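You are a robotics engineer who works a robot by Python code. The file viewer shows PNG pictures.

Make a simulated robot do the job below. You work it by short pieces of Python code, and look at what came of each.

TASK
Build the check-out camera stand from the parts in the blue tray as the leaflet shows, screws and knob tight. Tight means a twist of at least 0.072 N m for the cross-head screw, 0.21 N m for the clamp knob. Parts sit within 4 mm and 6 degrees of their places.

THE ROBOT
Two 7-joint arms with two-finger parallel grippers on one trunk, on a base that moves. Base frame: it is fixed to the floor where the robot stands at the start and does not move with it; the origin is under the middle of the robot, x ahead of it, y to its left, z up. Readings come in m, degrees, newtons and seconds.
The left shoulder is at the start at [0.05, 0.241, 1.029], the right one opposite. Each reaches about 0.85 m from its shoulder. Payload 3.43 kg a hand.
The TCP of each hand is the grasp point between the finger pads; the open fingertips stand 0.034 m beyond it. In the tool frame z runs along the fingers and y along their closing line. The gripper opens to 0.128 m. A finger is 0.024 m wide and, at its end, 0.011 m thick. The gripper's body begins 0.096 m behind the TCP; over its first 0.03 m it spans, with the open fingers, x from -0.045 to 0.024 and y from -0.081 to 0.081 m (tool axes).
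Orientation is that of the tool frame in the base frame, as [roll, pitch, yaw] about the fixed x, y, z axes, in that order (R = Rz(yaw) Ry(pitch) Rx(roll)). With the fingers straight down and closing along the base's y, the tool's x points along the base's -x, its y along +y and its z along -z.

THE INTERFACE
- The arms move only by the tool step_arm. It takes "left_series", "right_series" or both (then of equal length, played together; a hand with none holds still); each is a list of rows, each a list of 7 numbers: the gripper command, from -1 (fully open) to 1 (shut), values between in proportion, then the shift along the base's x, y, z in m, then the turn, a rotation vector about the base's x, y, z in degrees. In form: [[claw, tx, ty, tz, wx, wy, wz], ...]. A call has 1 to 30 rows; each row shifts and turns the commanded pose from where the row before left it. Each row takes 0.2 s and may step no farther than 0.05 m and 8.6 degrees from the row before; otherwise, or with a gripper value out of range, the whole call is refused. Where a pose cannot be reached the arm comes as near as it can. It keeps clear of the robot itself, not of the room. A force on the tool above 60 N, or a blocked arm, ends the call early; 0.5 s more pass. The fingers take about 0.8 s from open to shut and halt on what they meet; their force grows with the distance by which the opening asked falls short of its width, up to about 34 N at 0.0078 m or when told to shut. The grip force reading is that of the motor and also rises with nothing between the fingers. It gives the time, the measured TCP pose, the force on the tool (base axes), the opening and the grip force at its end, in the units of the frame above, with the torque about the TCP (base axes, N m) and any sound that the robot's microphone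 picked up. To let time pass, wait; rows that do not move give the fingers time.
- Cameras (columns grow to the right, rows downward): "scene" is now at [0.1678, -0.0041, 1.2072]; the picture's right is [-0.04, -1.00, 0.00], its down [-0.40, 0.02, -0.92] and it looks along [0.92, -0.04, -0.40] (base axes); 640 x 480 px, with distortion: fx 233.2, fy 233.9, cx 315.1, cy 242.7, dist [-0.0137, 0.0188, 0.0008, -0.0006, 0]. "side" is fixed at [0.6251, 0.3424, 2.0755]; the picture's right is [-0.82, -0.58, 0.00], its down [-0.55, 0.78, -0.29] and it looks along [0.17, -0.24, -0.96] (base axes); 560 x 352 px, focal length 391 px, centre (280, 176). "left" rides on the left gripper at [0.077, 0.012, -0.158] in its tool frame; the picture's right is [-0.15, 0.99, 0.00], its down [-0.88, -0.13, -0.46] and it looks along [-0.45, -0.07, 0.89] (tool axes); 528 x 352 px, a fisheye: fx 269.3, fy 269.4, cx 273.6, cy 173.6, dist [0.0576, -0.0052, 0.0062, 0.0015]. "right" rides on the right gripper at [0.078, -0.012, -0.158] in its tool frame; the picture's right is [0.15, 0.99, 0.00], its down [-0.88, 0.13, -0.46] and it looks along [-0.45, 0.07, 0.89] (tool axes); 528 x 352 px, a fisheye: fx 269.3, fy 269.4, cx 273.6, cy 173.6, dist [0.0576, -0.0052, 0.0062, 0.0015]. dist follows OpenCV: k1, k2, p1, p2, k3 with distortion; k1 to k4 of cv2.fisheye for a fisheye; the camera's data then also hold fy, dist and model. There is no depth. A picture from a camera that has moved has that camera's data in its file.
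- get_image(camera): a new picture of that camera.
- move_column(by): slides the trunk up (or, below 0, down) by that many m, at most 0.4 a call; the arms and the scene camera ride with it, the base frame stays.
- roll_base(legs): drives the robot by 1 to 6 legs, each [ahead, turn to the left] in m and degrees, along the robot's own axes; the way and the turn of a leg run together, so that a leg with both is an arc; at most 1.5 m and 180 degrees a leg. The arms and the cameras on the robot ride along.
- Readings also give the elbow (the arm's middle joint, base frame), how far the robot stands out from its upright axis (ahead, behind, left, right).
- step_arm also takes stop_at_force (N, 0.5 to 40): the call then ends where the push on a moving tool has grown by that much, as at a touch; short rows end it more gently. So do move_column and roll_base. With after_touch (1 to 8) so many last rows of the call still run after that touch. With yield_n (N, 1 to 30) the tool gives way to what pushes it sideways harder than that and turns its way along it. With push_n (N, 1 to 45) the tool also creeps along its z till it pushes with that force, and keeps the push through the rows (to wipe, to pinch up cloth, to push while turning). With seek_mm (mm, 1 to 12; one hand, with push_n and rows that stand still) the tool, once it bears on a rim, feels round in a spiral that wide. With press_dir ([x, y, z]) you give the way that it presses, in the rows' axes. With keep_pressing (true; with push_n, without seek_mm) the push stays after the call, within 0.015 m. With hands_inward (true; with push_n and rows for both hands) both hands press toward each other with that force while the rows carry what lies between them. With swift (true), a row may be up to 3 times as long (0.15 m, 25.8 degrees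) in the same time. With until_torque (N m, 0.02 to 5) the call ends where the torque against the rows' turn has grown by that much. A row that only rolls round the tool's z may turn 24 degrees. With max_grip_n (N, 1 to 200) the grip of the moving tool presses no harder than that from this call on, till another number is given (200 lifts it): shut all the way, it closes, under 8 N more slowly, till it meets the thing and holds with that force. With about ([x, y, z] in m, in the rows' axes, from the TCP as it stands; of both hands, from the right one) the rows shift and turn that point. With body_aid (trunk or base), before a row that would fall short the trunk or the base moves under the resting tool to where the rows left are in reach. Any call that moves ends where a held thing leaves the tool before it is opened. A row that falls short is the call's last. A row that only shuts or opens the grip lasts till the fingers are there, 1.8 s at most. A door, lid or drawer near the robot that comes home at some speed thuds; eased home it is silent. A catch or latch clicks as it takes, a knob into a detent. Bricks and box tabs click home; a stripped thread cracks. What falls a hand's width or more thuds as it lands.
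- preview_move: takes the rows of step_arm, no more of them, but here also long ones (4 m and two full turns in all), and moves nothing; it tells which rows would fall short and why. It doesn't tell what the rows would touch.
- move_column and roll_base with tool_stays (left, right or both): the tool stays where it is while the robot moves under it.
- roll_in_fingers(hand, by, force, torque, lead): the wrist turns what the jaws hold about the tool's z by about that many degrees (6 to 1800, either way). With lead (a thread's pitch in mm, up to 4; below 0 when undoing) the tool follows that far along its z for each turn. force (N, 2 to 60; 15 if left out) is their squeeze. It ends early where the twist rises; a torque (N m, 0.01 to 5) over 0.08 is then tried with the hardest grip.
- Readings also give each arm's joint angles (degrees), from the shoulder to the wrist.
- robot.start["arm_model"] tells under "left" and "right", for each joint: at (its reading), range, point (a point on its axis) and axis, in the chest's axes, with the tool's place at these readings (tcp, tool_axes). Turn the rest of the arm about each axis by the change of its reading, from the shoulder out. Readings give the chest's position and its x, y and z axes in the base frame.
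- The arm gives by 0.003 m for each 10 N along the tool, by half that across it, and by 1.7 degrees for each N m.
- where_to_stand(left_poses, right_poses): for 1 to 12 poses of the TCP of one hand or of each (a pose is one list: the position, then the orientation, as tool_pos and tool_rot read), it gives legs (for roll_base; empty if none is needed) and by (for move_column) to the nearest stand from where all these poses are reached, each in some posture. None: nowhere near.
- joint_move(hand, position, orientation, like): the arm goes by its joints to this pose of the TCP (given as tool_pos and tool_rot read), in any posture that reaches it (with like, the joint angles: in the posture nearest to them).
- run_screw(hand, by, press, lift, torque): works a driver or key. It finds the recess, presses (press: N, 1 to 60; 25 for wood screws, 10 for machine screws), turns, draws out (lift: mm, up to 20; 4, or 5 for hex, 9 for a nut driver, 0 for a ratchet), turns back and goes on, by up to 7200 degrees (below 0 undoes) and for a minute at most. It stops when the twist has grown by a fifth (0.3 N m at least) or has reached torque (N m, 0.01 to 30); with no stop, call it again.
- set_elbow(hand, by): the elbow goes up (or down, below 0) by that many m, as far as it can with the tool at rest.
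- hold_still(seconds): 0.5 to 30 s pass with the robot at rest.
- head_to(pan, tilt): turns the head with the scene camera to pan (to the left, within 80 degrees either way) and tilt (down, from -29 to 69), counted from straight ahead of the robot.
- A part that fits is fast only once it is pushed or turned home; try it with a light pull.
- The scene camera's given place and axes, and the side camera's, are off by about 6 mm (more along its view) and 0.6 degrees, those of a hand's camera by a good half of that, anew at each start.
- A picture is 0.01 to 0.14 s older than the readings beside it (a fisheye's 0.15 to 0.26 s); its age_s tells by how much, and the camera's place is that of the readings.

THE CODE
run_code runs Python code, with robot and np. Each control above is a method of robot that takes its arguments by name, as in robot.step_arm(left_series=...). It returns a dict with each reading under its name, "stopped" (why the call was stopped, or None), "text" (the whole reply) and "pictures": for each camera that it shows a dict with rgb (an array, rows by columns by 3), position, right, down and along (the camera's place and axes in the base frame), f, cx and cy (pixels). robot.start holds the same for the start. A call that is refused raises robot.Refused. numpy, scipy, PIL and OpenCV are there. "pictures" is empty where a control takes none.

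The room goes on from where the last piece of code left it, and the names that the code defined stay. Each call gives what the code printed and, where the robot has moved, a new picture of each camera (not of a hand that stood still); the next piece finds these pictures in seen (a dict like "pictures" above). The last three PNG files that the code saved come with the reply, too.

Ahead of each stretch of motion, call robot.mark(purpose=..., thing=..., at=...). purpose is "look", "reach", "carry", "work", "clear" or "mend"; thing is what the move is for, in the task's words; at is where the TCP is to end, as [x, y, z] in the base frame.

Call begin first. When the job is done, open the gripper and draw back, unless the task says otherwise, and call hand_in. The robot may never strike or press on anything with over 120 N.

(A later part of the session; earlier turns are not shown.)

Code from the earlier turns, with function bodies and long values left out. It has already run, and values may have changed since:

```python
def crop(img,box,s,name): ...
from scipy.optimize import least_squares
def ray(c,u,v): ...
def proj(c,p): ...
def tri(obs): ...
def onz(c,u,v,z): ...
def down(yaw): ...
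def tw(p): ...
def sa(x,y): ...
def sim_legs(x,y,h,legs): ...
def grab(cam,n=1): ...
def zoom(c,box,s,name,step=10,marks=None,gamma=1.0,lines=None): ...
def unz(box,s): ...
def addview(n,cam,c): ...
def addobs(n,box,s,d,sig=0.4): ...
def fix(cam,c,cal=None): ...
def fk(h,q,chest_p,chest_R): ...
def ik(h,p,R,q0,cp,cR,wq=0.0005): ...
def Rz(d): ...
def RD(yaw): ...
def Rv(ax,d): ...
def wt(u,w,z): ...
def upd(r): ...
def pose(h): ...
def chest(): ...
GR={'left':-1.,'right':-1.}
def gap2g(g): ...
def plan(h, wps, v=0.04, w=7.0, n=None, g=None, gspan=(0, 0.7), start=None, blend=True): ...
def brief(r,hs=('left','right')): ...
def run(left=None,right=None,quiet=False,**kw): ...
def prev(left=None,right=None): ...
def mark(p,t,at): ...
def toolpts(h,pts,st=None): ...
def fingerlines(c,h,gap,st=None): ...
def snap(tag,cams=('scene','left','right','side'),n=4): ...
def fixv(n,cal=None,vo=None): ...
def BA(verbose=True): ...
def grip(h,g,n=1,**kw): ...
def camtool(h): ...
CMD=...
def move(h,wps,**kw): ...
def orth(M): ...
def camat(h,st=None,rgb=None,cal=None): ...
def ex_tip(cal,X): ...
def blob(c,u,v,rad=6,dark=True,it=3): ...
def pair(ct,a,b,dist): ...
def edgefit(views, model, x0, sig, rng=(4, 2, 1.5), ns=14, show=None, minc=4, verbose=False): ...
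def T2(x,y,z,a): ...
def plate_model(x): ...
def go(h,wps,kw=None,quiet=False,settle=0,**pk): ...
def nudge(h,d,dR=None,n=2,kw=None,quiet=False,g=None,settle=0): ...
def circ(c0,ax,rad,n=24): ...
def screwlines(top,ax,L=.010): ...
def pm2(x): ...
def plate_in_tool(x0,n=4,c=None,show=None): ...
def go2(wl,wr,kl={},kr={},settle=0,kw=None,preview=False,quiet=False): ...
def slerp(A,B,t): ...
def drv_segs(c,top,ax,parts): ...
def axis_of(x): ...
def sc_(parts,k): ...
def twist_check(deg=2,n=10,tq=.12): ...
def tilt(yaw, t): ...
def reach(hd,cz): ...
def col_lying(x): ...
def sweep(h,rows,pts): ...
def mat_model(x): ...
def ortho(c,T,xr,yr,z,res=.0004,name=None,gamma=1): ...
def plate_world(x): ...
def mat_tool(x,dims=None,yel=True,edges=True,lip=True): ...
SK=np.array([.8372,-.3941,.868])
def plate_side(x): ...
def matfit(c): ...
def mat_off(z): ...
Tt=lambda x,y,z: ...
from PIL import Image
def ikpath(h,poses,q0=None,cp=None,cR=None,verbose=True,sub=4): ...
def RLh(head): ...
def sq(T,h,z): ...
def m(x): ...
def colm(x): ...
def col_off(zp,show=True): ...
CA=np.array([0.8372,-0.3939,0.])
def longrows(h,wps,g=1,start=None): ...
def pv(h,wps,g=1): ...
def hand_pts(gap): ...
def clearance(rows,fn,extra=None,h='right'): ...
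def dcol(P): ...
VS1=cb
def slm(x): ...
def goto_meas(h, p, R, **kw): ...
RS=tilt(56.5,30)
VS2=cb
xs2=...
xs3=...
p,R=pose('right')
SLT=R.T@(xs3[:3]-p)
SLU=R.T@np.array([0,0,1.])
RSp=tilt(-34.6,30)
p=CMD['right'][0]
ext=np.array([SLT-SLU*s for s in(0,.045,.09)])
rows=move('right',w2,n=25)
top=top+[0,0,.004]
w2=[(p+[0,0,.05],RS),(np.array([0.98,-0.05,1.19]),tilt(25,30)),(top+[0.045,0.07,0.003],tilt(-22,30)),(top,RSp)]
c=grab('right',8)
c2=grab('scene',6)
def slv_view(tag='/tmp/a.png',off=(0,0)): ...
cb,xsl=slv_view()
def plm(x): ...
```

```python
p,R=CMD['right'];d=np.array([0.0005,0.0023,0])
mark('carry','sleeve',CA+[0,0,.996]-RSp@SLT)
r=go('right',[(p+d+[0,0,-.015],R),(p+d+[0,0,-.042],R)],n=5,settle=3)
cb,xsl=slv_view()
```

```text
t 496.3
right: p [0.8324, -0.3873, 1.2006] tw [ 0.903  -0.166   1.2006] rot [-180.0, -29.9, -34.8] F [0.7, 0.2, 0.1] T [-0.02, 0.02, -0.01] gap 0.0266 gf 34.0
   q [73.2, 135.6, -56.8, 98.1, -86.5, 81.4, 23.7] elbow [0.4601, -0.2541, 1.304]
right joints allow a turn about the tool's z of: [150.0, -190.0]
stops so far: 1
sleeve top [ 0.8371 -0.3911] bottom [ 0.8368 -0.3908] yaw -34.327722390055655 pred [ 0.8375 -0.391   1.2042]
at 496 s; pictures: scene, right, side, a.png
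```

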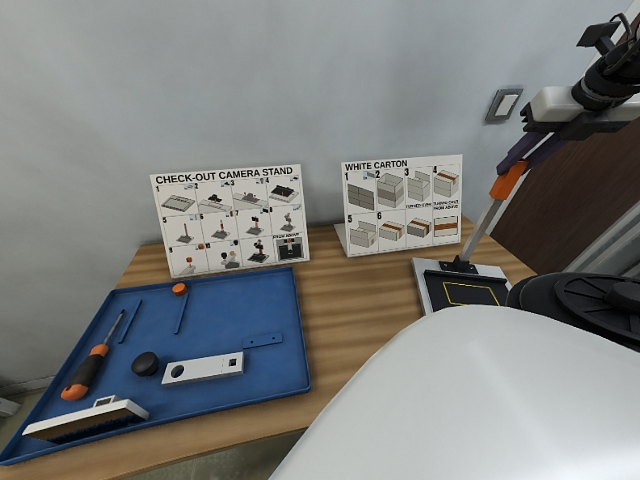

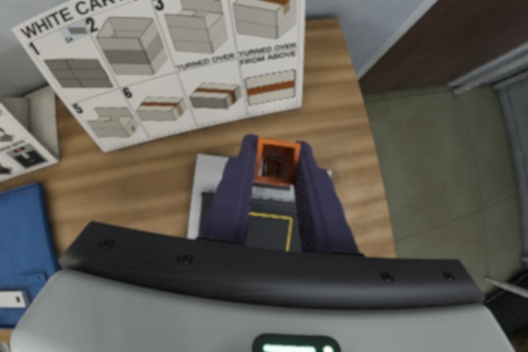

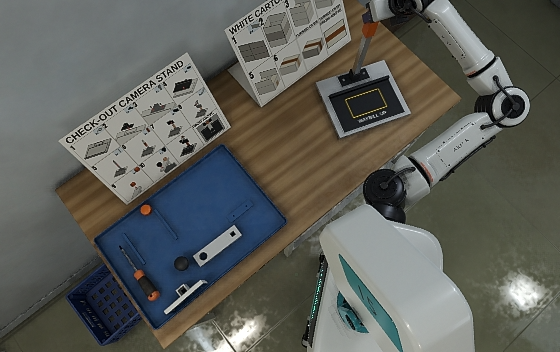

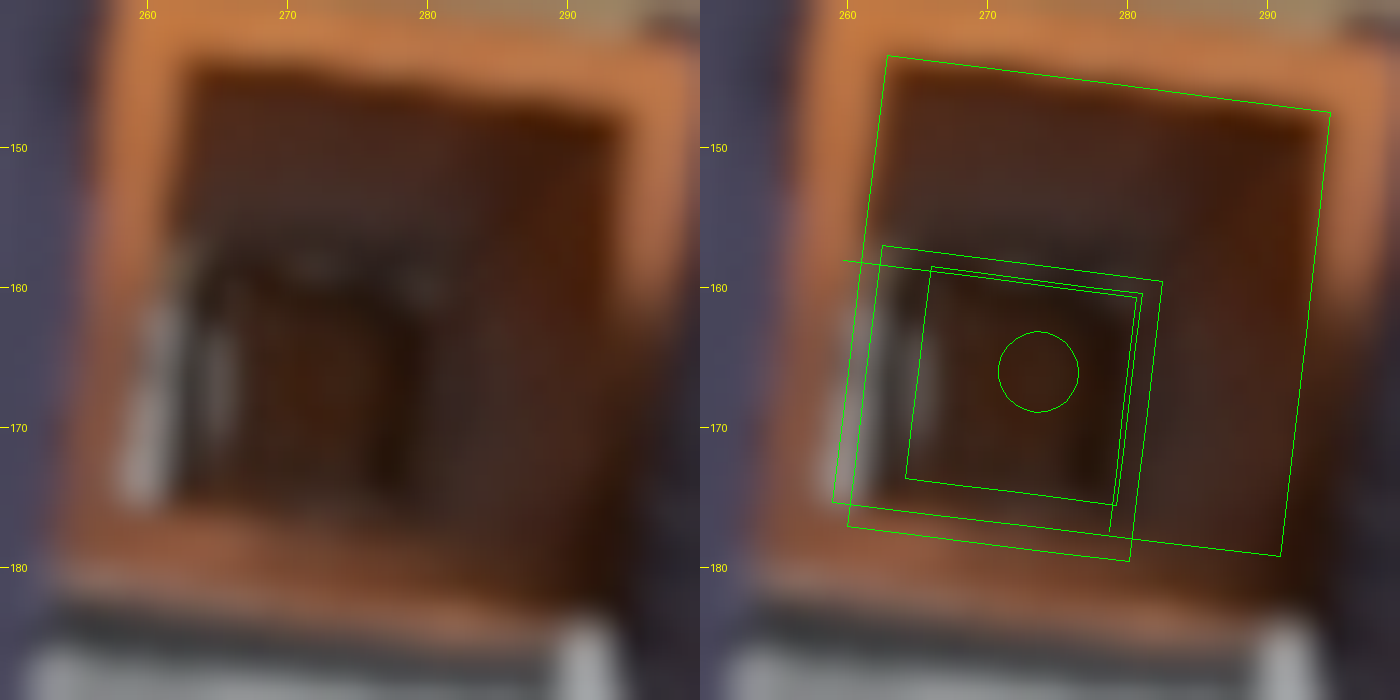

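```python
r=nudge('right',[-0.0002,-0.0022,-0.001],n=2,settle=3)
cb,xsl=slv_view()
```

```text
t 497.4
right: p [0.8318, -0.3904, 1.1989] tw [ 0.9032 -0.1691  1.1989] rot [-179.9, -29.9, -34.8] F [0.2, 0.5, -0.1] T [0.01, -0.01, 0.04] gap 0.0266 gf 34.1
   q [73.4, 135.7, -57.2, 97.9, -86.5, 81.1, 23.3] elbow [0.4611, -0.2523, 1.303]
right joints allow a turn about the tool's z of: [150.0, -190.0]
stops so far: 1
sleeve top [ 0.8366 -0.3942] bottom [ 0.8365 -0.3933] yaw -34.68966812980561 pred [ 0.8369 -0.3941  1.2025]
at 497 s; pictures: scene, side, a.png
```

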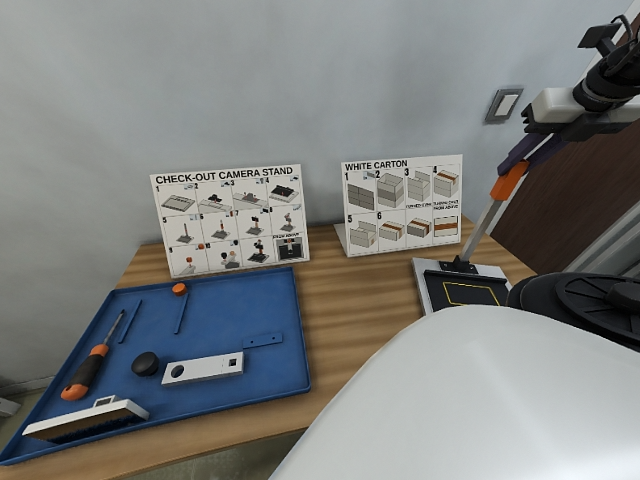

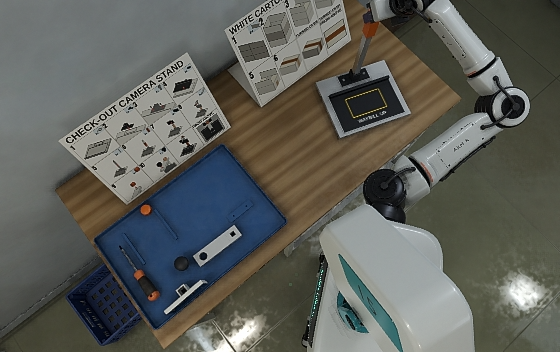

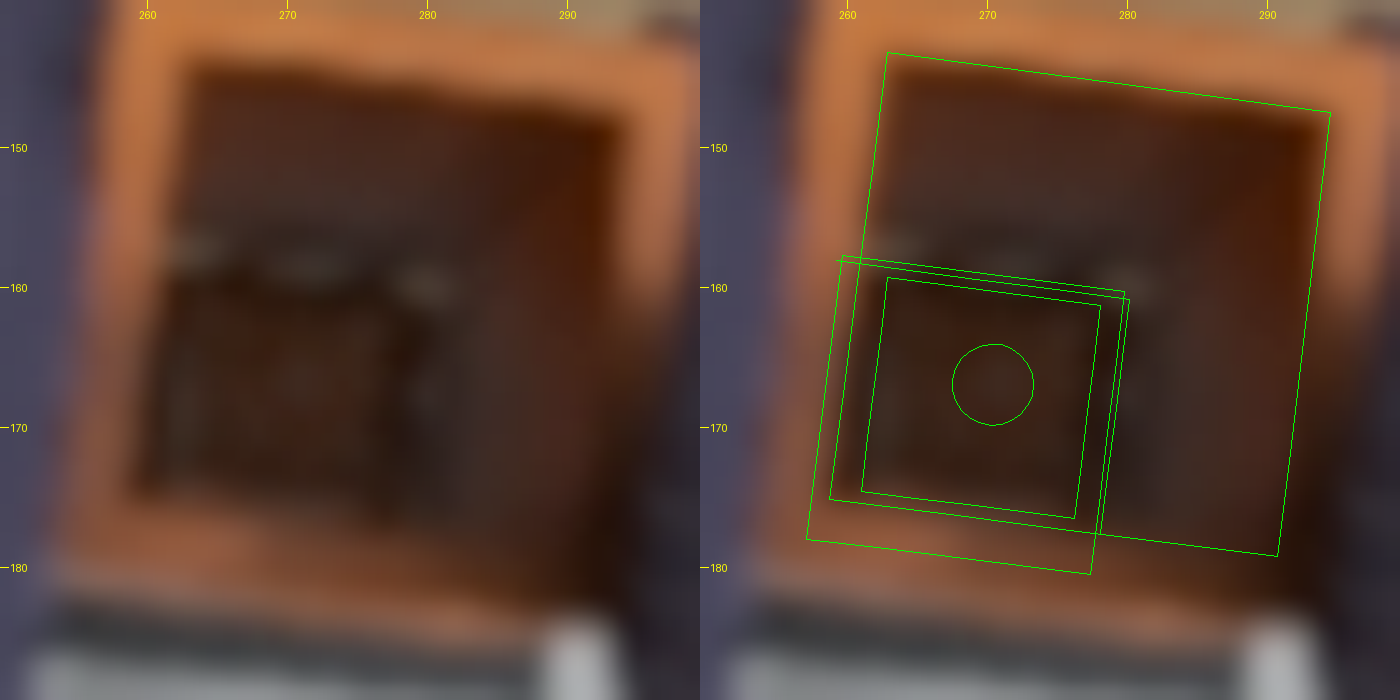

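```python
p,R=CMD['right'];d=np.array([0.0003,0.0005,0])
r=go('right',[(p+d+[0,0,-.001],R),(p+d+[0,0,-.035],R)],n=8,kw=dict(stop_at_force=6))
```

```text
t 499.4
right: p [0.8316, -0.3892, 1.1649] tw [ 0.9027 -0.168   1.1649] rot [179.9, -29.9, -34.7] F [-1.3, -1.7, 0.2] T [-0.1, 0.04, 0.01] gap 0.0266 gf 33.8
   q [75.7, 136.8, -63.7, 101.4, -88.7, 76.4, 24.8] elbow [0.4517, -0.253, 1.2931]
right joints allow a turn about the tool's z of: [150.0, -190.0]
stops so far: 1
at 499 s; pictures: scene, right, side
```

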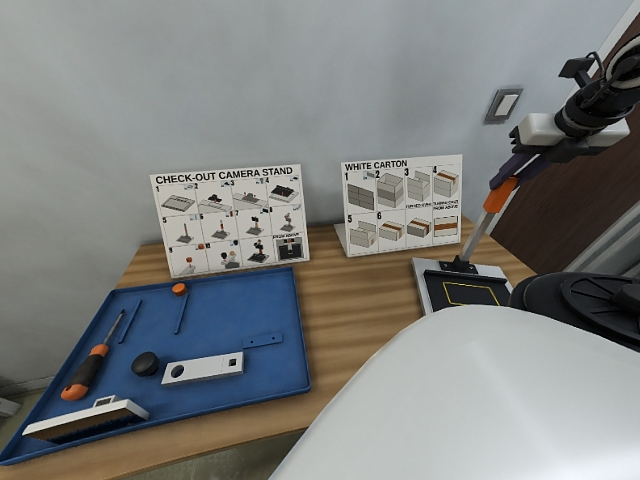

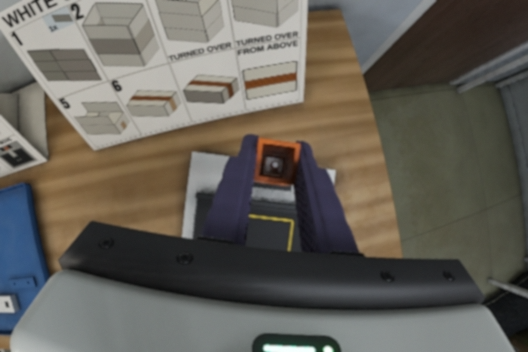

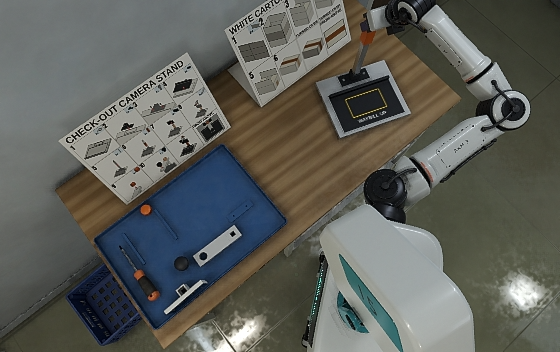

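```python
p,R=CMD['right'];d=np.array([-0.0004,-0.0005,0])
tg=np.array([p[0],p[1],0.984])+d
prev(right=move('right',[(tg,R)],n=20))
r=go('right',[(tg,R)],n=20,kw=dict(stop_at_force=9))
c2=grab('scene',6);zoom(c2,(420,130,580,310),6,'/tmp/b.png',gamma=.7)
```

```text
20 rows: every row is in reach
t 507.4
right: p [0.8325, -0.39, 0.9963] tw [ 0.9038 -0.1686  0.9963] rot [-179.9, -29.7, -34.7] F [-1.8, -0.1, 0.3] T [0.0, 0.03, 0.0] gap 0.0266 gf 33.7
   q [84.2, 136.8, -95.1, 106.4, -103.8, 53.7, 31.7] elbow [0.4503, -0.2595, 1.2512]
right joints allow a turn about the tool's z of: [150.0, -210.0]
stops so far: 1
stopped in row 20 (right hand): the force on the tool changed by as much as was asked; the commanded pose now lies on the row's line, as far along as the tool got
at 507 s; pictures: scene, right, left, side, b.png
```

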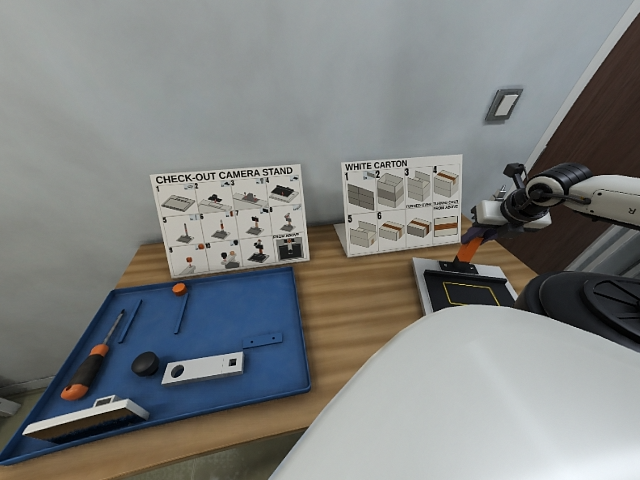

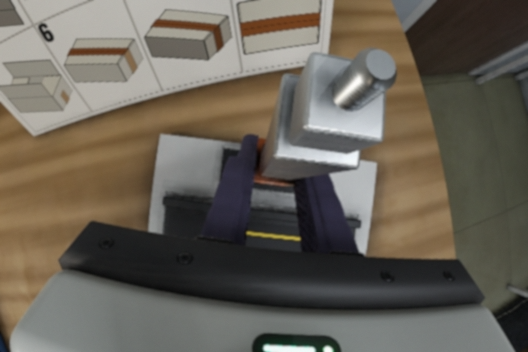

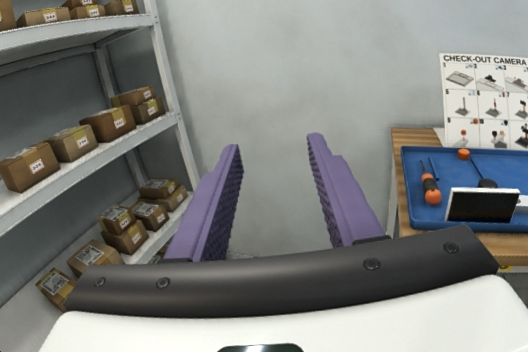

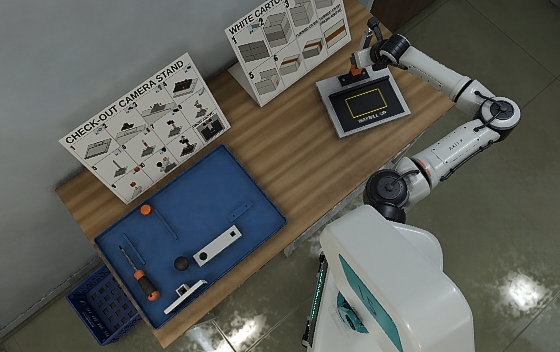

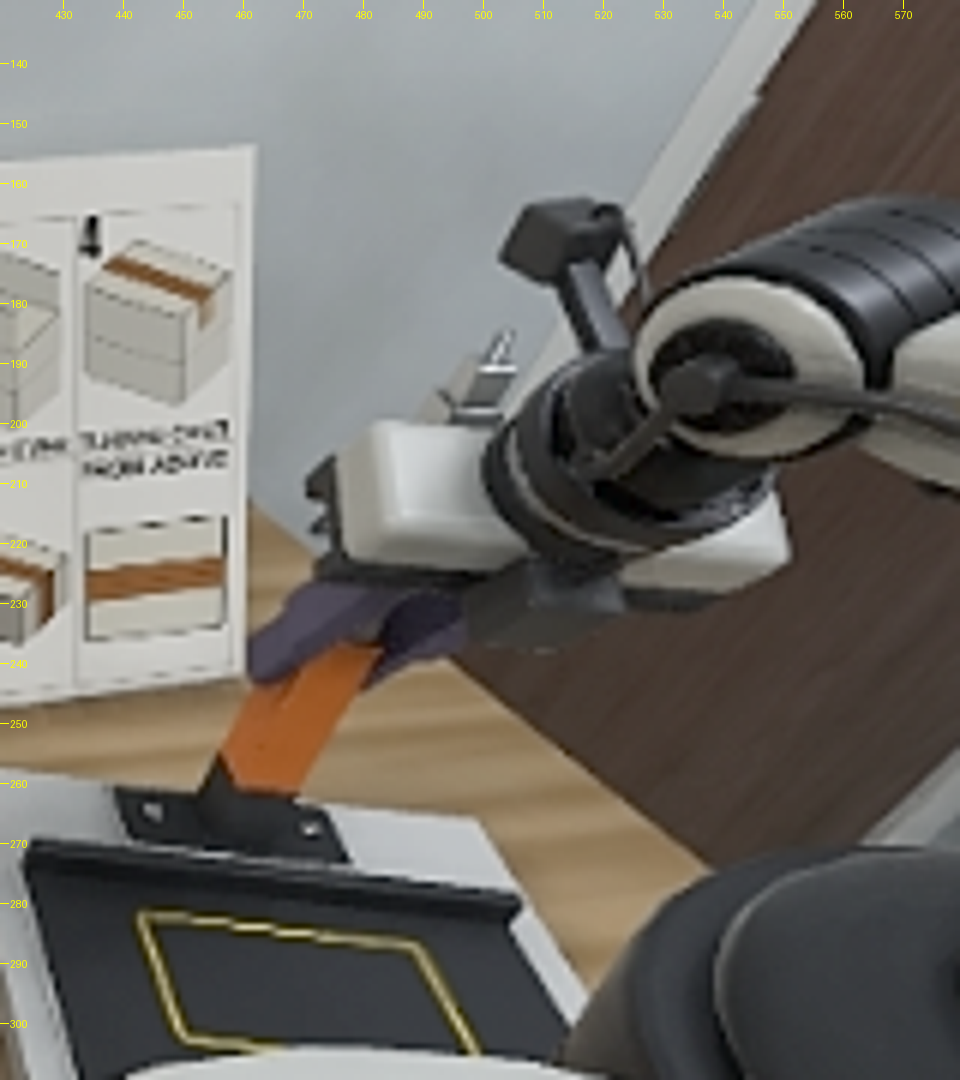

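```python
c=grab('right',8);cb=camat('right',st=pose('right'),rgb=c['rgb']);VCT=cb
def ctm(x):
    T=T2(x[0],x[1],x[2],x[3]);h=.010;t=x[4];ht=x[5]
    return [(T(-h,-h,0),T(-h,h,0)),(T(-h,h,0),T(h,h,0)),(T(-t,-t,ht),T(-t,t,ht)),(T(-t,t,ht),T(t,t,ht)),(T(-t,-t,ht),T(0,-t,ht)),(T(t,t,ht),T(t,0,ht)),(T(-t,-t,0),T(-t,t,0)),(T(-t,-t,0),T(-t,-t,ht)),(T(-t,t,0),T(-t,t,ht)),(T(-h,-h,0),T(-h,-h,-.06)),(T(h,h,0),T(h,h,-.06))]
xct=edgefit([cb],ctm,[.8377,-.3939,1.1105,-34.55,.007,.0185],[.003,.003,.004,2,.001,.003],rng=(8,4,2,1.5),show={0:((250,35,410,195),7,'/tmp/a.png',.9)},verbose=True);print(xct)
zoom(c,(320,40,405,120),12,'/tmp/b.png')
```

```text
n 108 med px 0.4590732324211614
[  0.8375  -0.3942   1.1121 -37.3177   0.0071   0.0182]
at 507 s; pictures: a.png, b.png
```

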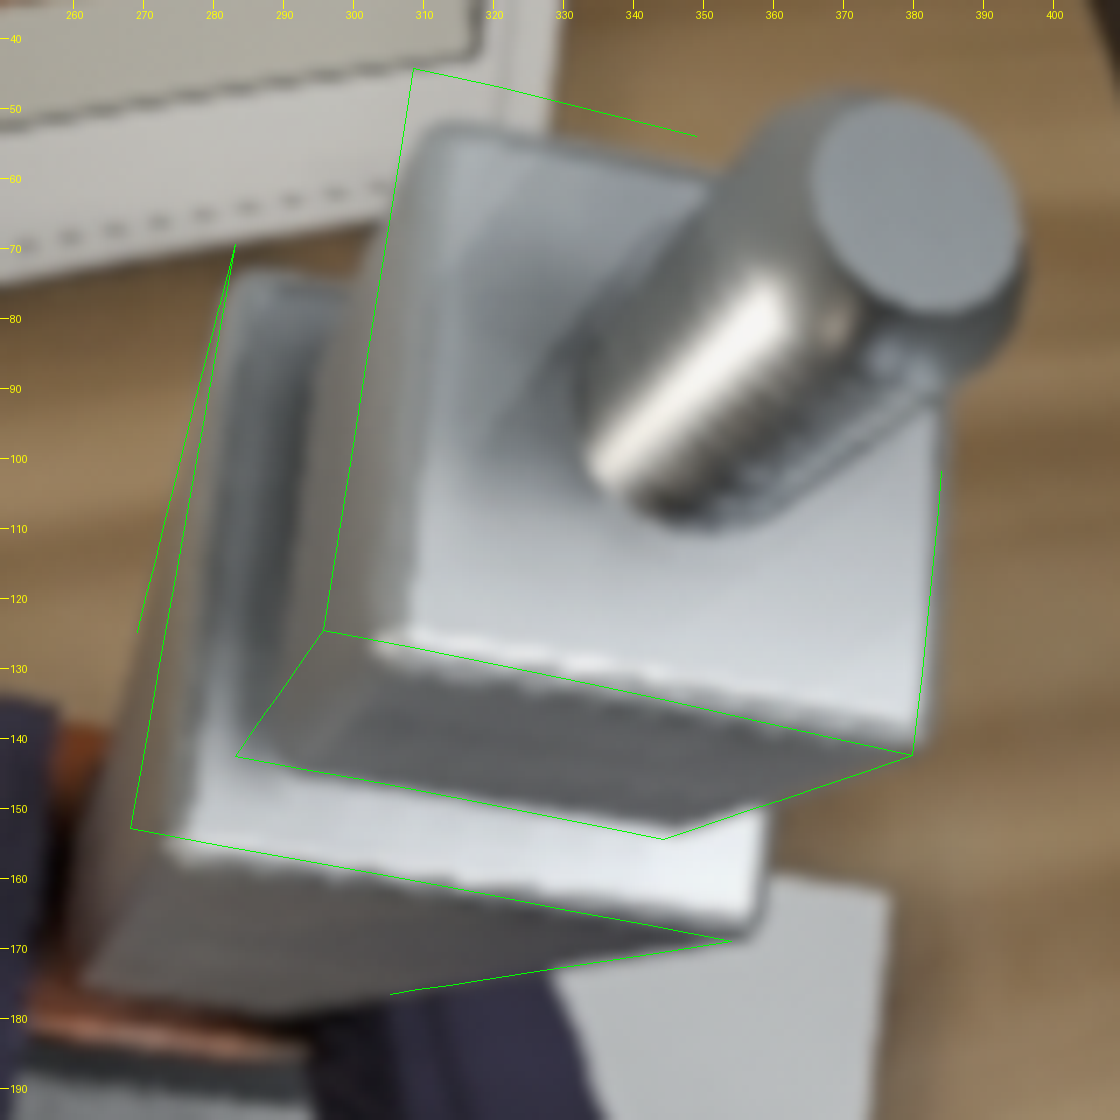

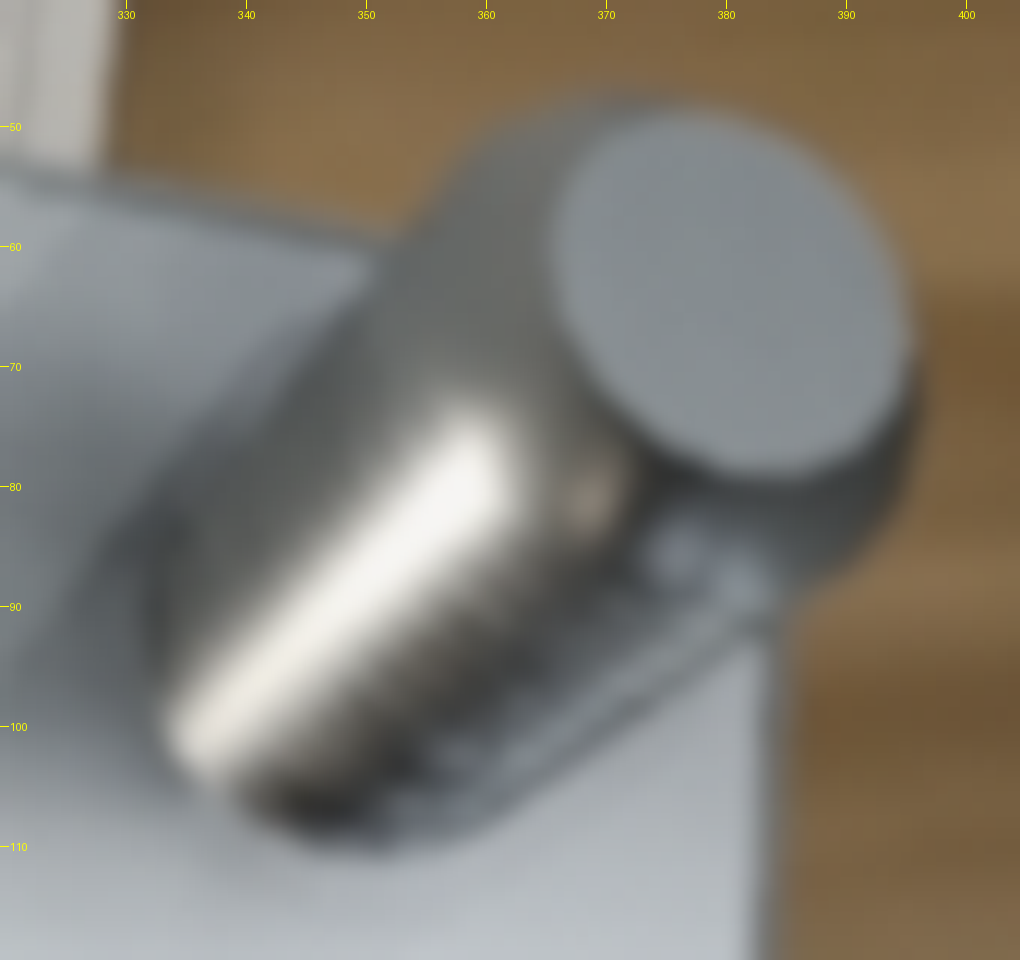

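```python
def res(x):
    T=T2(x[0],x[1],x[2],x[3]);h=.010;t=x[4];ht=x[5]
    P=np.array([T(h,h,0),T(-h,h,0),T(-h,-h,0),T(t,t,ht),T(-t,t,ht),T(-t,-t,ht),T(0,0,ht+x[6]),T(-t,t,0)])
    return np.concatenate([(proj(VCT,P)-[[283,72],[272.5,156.5],[357.5,168.5],[310,51],[302.5,128],[382,141.5],[380.3,64.3],[287,143.5]]).ravel()])
s=least_squares(res,[.8377,-.3939,1.1105,-34.55,.007,.0185,.012],x_scale=[.001,.001,.001,1,.001,.001,.001]);print(s.x,s.fun.round(1))
zoom(VS1,(65,65,150,200),8,'/tmp/a.png',gamma=.7);zoom(VS2,(10,80,120,250),6,'/tmp/b.png',gamma=.7)
```

```text
[  0.837   -0.3946   1.1118 -34.8429   0.0069   0.0178   0.0126] [ 0.4  0.4 -0.2  0.   0.4  0.2  0.6 -0.4 -0.4  0.1 -0.4  0.1 -0.7 -0.8  1.1  1. ]
at 507 s; pictures: a.png, b.png
```

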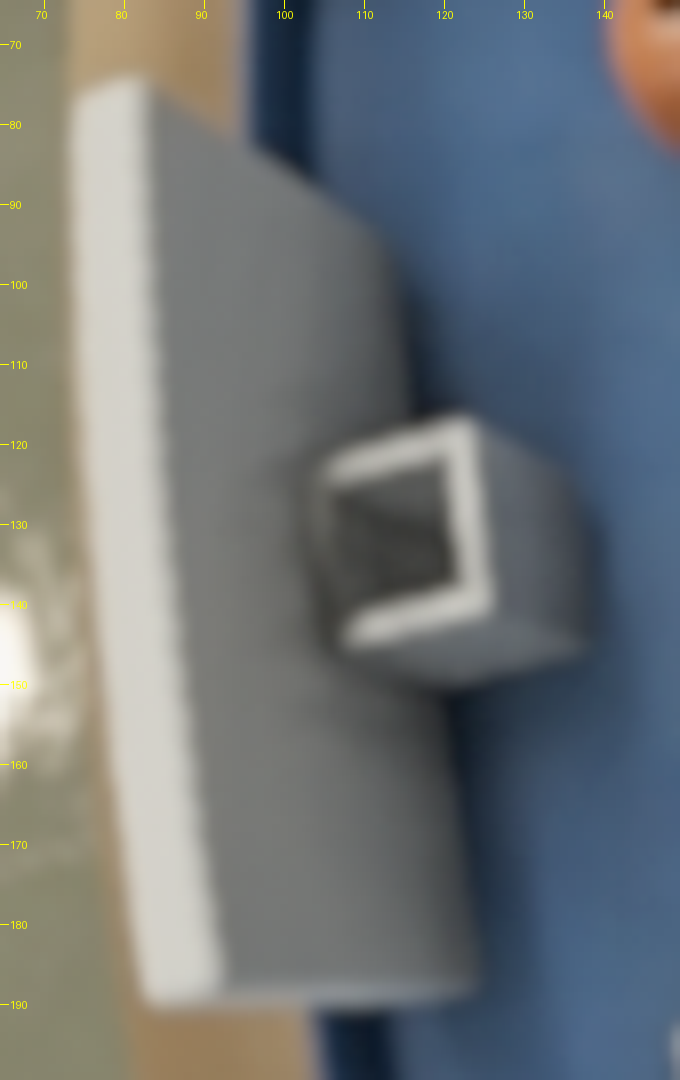

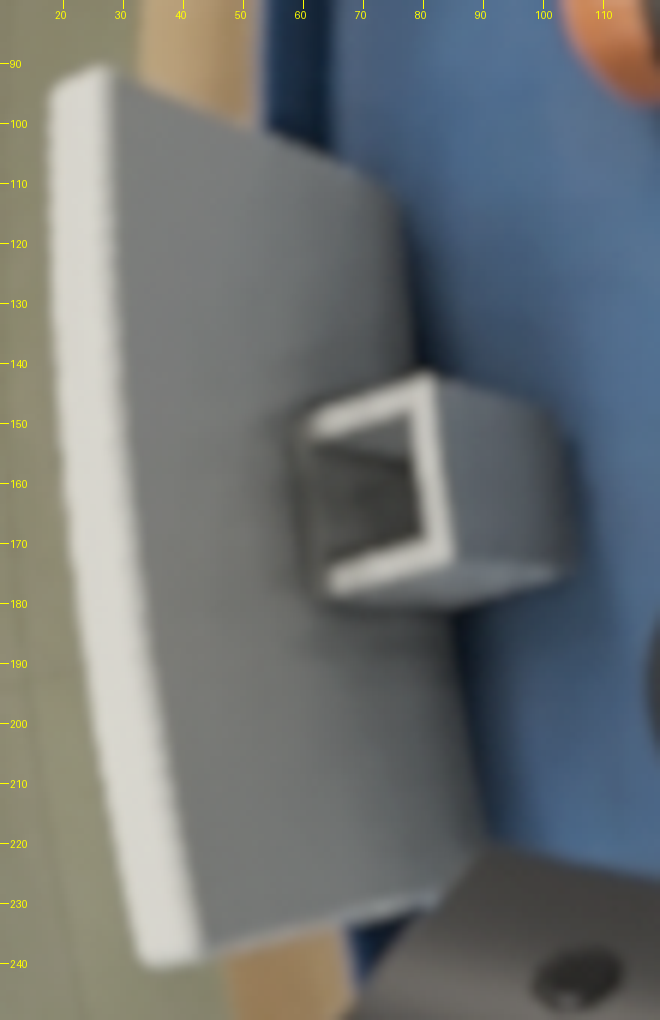

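```python
def dpts(x):
    T=T2(x[0],x[1],0,x[2]);h=x[3];zc=x[4];zp=x[5];hw=x[6];f0=x[7];f1=x[8]
    return np.array([T(h,h,zc),T(h,-h,zc),T(f0,-h,zc),T(f0,h,zc),T(h,-h,.856),T(f1,hw,zp),T(f0,hw,zp),T(f1,-hw,zp),T(f0,-hw,zp),T(f0,-hw,.856)])
o1=[[123.5,116],[126.3,140.5],[106.5,145.8],[103,122],[138,146],[73.5,77],[83,73.5],[82.8,190.5],[92.5,189.5],[124.5,188.5]]
o2=[[82,141],[85.2,173],[62.5,179],[59.5,148.5],[105.5,175],[17.8,94.5],[28,89.8],[33.2,241],[44,239.5]]
D0=wt(.711,.699,0)
s=least_squares(lambda x:np.concatenate([(proj(VS1,dpts(x))-o1).ravel(),(proj(VS2,dpts(x)[:9])-o2).ravel()]),[D0[0],D0[1],-14.5,.015,.895,.933,.064,-.015,-.027],x_scale=[.001,.001,1]+[.001]*6)
xd=s.x;print(xd,s.fun.round(1),tw([xd[0],xd[1],0]))
DC=np.array([xd[0],xd[1],0])
```

```text
[  0.8623   0.5005 -13.5523   0.0153   0.8892   0.9288   0.0657  -0.0141  -0.028 ] [ 0.8  0.5  0.8  0.6 -0.5  0.8  0.4  0.3  0.4 -0.9  0.3 -0.3  0.7 -0.3  0.4  0.2  1.2 -1.2 -0.  -0.6 -0.5  0.5  0.6  0.4 -0.4  1.  -1.3  0.5 -1.7 -0.3 -0.6
 -0.4 -0.1 -0.6 -0.4  0.2 -0.  -0.4] [0.7091 0.7009 0.    ]
at 507 s; pictures: none, as the robot has not moved
```

```python
RDp=RD(-90+xd[2]);RDs=RD(-124.6)
DT_=np.array([0.04,0.021,0])   # collar axis in tool
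gD=DC+[0,0,.930]-RDp@DT_
p,R=CMD['right'];hdir=Rz(-34.6)@np.array([1.,0,0])
w1=[(p-0.055*hdir+[0,0,.05],R),(np.array([0.87,-0.12,1.08]),tilt(10,12)),(np.array([0.86,0.28,1.04]),tilt(62,0)),(gD+[0,0,.065],RDp)]
sD=CA-RDs@DT_
WP=w1+[(gD,RDp),(gD+[0,0,.07],RDp),(np.array([0.92,0.1,1.12]),RDs),(np.array([0.88,-0.25,1.22]),RDs)]+[(sD+[0,0,z],RDs) for z in(1.228,1.18,1.13,1.07)]
pv('right',WP);ikpath('right',[(str(i),)+w for i,w in enumerate(WP)])
GR['right']=gap2g(.055);rows=move('right',w1,n=28,g=gap2g(.045),gspan=(.4,.8));GR['right']=1
print(clearance(rows,lambda P:dcol(P)-.005));prev(right=rows)
```

```text
right hand would fall short: row 8, 9, 10, 11, 12 (row 8: joint 1, 6 at its end (1 is at the shoulder); short by 0.192 m and 0.0 degrees; another posture of the arm reaches the last pose; with body_aid the robot looks for a place from which the rows are in reach)
0 [  96.  147.  -87.  118. -105.   72.   28.] err 0.0000 0.0 margin 0 (J2) elbow tw [ 0.44 -0.12  1.21]
1 [ 90. 113. -74. 125. -85.  92.  24.] err 0.0000 0.0 margin 19 (J4) elbow tw [ 0.62 -0.13  1.24]
2 [ 89.  34. -81. 108. -88.  98.  33.] err 0.0000 0.0 margin 17 (J6) elbow tw [0.84 0.2  1.23]
3 [ 87.  -1. -86.  73. -94.  93.  19.] err 0.0000 0.0 margin 22 (J6) elbow tw [0.77 0.37 1.22]
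4 [ 81.  -1. -91.  72. -98.  87.  18.] err 0.0000 0.0 margin 22 (J2) elbow tw [0.77 0.37 1.19]
5 [ 87.  -1. -86.  73. -94.  93.  19.] err 0.0000 0.0 margin 22 (J6) elbow tw [0.77 0.37 1.22]
6 [ 96.  63. -74. 109. -80. 109.  15.] err 0.0000 0.0 margin 6 (J6) elbow tw [0.82 0.05 1.26]
7 [ 170.   76. -147.   62.  -87.  115.  -56.] err 0.0936 1.7 margin 0 (J6) elbow tw [ 0.74 -0.05  1.31]
8 [ 167.   67. -147.    2. -108.  115. -116.] err 0.0506 2.2 margin 0 (J4) elbow tw [ 0.74 -0.03  1.36]
9 [ 163.   72. -147.    2. -105.  115. -116.] err 0.0484 7.0 margin 0 (J4) elbow tw [ 0.74 -0.04  1.33]
10 [ 157.   76. -147.    2.  -99.  115. -116.] err 0.0425 12.0 margin 0 (J4) elbow tw [ 0.75 -0.04  1.3 ]
11 [ 139.   82. -113.    2. -115.  111. -117.] err 0.0446 14.1 margin 0 (J4) elbow tw [ 0.75 -0.05  1.28]
[0.01, 0.01, 0.011, 0.015, 0.02, 0.032, 0.064, 0.079, 0.108, 0.14, 0.168, 0.205, 0.244, 0.285, 0.327, 0.371, 0.415, 0.461, 0.508, 0.556, 0.601, 0.644, 0.685, 0.72, 0.747, 0.766, 0.778, 0.783]
28 rows: every row is in reach
at 507 s; pictures: scene, side
```

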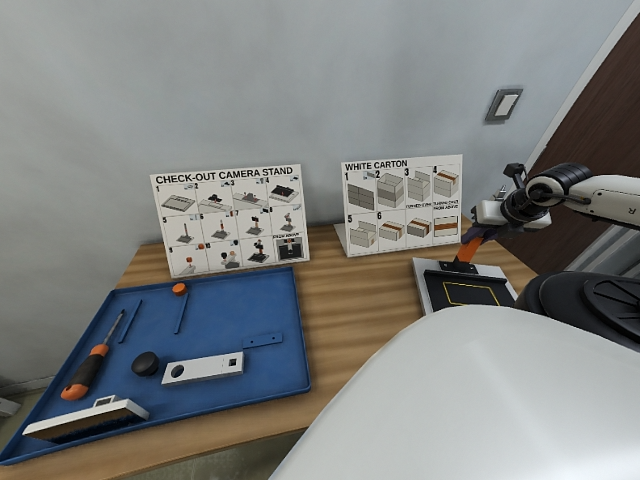

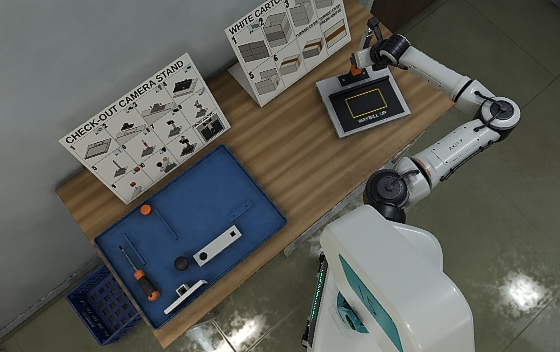

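```python
for mids in ([(0.90,0.15,1.03),(0.84,-0.15,1.07),(0.77,-0.30,1.14),(0.765,-0.38,1.228)],[(0.90,0.15,1.03),(0.84,-0.15,1.10),(0.76,-0.33,1.228)],[(0.88,0.1,1.05),(0.80,-0.22,1.10),(0.755,-0.385,1.228)]):
    WP=w1+[(gD,RDp),(gD+[0,0,.07],RDp)]+[(np.array(m_),RDs) for m_ in mids]+[(sD+[0,0,z],RDs) for z in(1.228,1.18,1.13,1.07)]
    pv('right',WP);ikpath('right',[(str(i),)+w for i,w in enumerate(WP)][4:])
print(sD)
```

```text
every row is in reach
4 [  77.   -1.  -85.   72. -104.   91.   17.] err 0.0000 0.0 margin 22 (J2) elbow tw [0.76 0.37 1.16]
5 [  83.   -1.  -80.   73. -100.   98.   18.] err 0.0000 0.0 margin 17 (J6) elbow tw [0.77 0.37 1.2 ]
6 [ 79.  57. -71. 115. -91. 102.  23.] err 0.0000 0.0 margin 13 (J6) elbow tw [0.83 0.08 1.21]
7 [ 82. 113. -70. 120. -81.  99. -26.] err 0.0000 0.0 margin 16 (J6) elbow tw [ 0.62 -0.13  1.25]
8 [ 84. 128. -62. 102. -81. 112. -57.] err 0.0000 0.0 margin 3 (J6) elbow tw [ 0.55 -0.14  1.26]
9 [ 60. 127. -43.  73. -78. 115. -78.] err 0.0000 0.0 margin 0 (J6) elbow tw [ 0.57 -0.12  1.33]
10 [ 49. 120. -36.  57. -82. 114. -86.] err 0.0000 0.0 margin 1 (J6) elbow tw [ 0.62 -0.11  1.34]
11 [ 58. 121. -49.  65. -81. 108. -83.] err 0.0000 0.0 margin 7 (J6) elbow tw [ 0.6  -0.12  1.32]
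12 [ 65. 122. -61.  70. -80. 101. -81.] err 0.0000 0.0 margin 14 (J6) elbow tw [ 0.59 -0.13  1.3 ]
13 [ 70. 122. -73.  74. -80.  92. -80.] err 0.0000 0.0 margin 23 (J6) elbow tw [ 0.58 -0.13  1.29]
every row is in reach
4 [  77.   -1.  -85.   72. -104.   91.   17.] err 0.0000 0.0 margin 22 (J2) elbow tw [0.76 0.37 1.16]
5 [  83.   -1.  -80.   73. -100.   98.   18.] err 0.0000 0.0 margin 17 (J6) elbow tw [0.77 0.37 1.2 ]
6 [ 79.  57. -71. 115. -91. 102.  23.] err 0.0000 0.0 margin 13 (J6) elbow tw [0.83 0.08 1.21]
7 [ 85. 111. -66. 118. -79. 106. -25.] err 0.0000 0.0 margin 9 (J6) elbow tw [ 0.63 -0.12  1.25]
8 [ 63. 130. -44.  86. -73. 115. -67.] err 0.0000 0.0 margin 0 (J6) elbow tw [ 0.55 -0.12  1.33]
9 [ 48. 120. -37.  57. -81. 113. -86.] err 0.0000 0.0 margin 2 (J6) elbow tw [ 0.62 -0.11  1.34]
10 [ 58. 121. -49.  65. -80. 108. -83.] err 0.0000 0.0 margin 7 (J6) elbow tw [ 0.6  -0.12  1.32]
11 [ 64. 122. -61.  70. -80. 101. -81.] err 0.0000 0.0 margin 14 (J6) elbow tw [ 0.59 -0.13  1.31]
12 [ 69. 122. -73.  74. -79.  92. -80.] err 0.0000 0.0 margin 23 (J6) elbow tw [ 0.58 -0.13  1.29]
every row is in reach
4 [  77.   -1.  -85.   72. -104.   91.   17.] err 0.0000 0.0 margin 22 (J2) elbow tw [0.76 0.37 1.16]
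5 [  83.   -1.  -80.   73. -100.   98.   18.] err 0.0000 0.0 margin 17 (J6) elbow tw [0.77 0.37 1.2 ]
6 [ 80.  67. -68. 122. -86. 103.  21.] err 0.0000 0.0 margin 12 (J6) elbow tw [0.81 0.03 1.22]
7 [ 86. 123. -68. 115. -80. 106. -40.] err 0.0000 0.0 margin 9 (J6) elbow tw [ 0.57 -0.14  1.25]
8 [ 61. 128. -44.  73. -78. 115. -79.] err 0.0000 0.0 margin 0 (J6) elbow tw [ 0.56 -0.12  1.33]
9 [ 48. 120. -36.  57. -81. 114. -86.] err 0.0000 0.0 margin 1 (J6) elbow tw [ 0.62 -0.11  1.34]
10 [ 58. 121. -49.  65. -81. 108. -83.] err 0.0000 0.0 margin 7 (J6) elbow tw [ 0.6  -0.12  1.32]
11 [ 65. 122. -61.  70. -80. 101. -81.] err 0.0000 0.0 margin 14 (J6) elbow tw [ 0.59 -0.13  1.31]
12 [ 69. 122. -73.  74. -79.  92. -80.] err 0.0000 0.0 margin 23 (J6) elbow tw [ 0.58 -0.13  1.29]
[ 0.7972 -0.4149  0.    ]
at 507 s; pictures: scene, side
```

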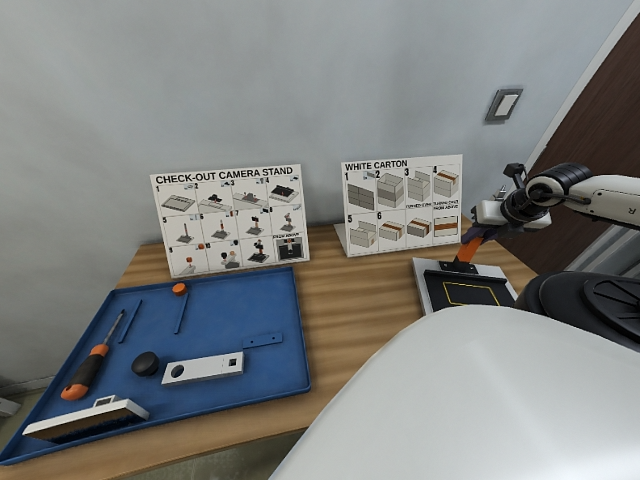

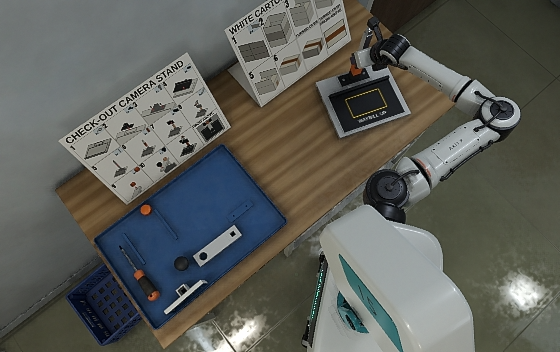

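```python
mark('clear','sleeve',w1[0][0])
r=grip('right',gap2g(.055))
mark('reach','display',gD)
r=go('right',w1,n=27,g=gap2g(.045),gspan=(.4,.8),settle=3)
c=grab('right',8);zoom(c,(190,10,390,210),5,'/tmp/a.png',gamma=.8)
c2=grab('scene',6);zoom(c2,(400,170,540,310),7,'/tmp/b.png',gamma=.7)
```

```text
t 508.2
right: p [0.8329, -0.3912, 0.9973] tw [ 0.9044 -0.1696  0.9973] rot [-179.9, -29.7, -34.7] F [0.7, -0.2, 0.5] T [0.03, -0.04, 0.02] gap 0.0547 gf 0.0
   q [84.1, 136.8, -94.9, 106.5, -103.6, 53.8, 31.6] elbow [0.4503, -0.2595, 1.2512]
right joints allow a turn about the tool's z of: [150.0, -210.0]
stops so far: 1
t 514.3
right: p [0.8318, 0.4682, 0.9952] tw [0.6877 0.662  0.9952] rot [180.0, 0.1, 76.0] F [-0.9, -0.2, -0.4] T [0.01, 0.02, 0.04] gap 0.0458 gf 0.0
   q [85.1, -1.1, -83.5, 73.3, -96.7, 95.0, 19.3] elbow [0.8384, 0.1674, 1.2087]
right joints allow a turn about the tool's z of: [150.0, -190.0]
stops so far: 1
at 514 s; pictures: scene, right, left, side, a.png, b.png
```

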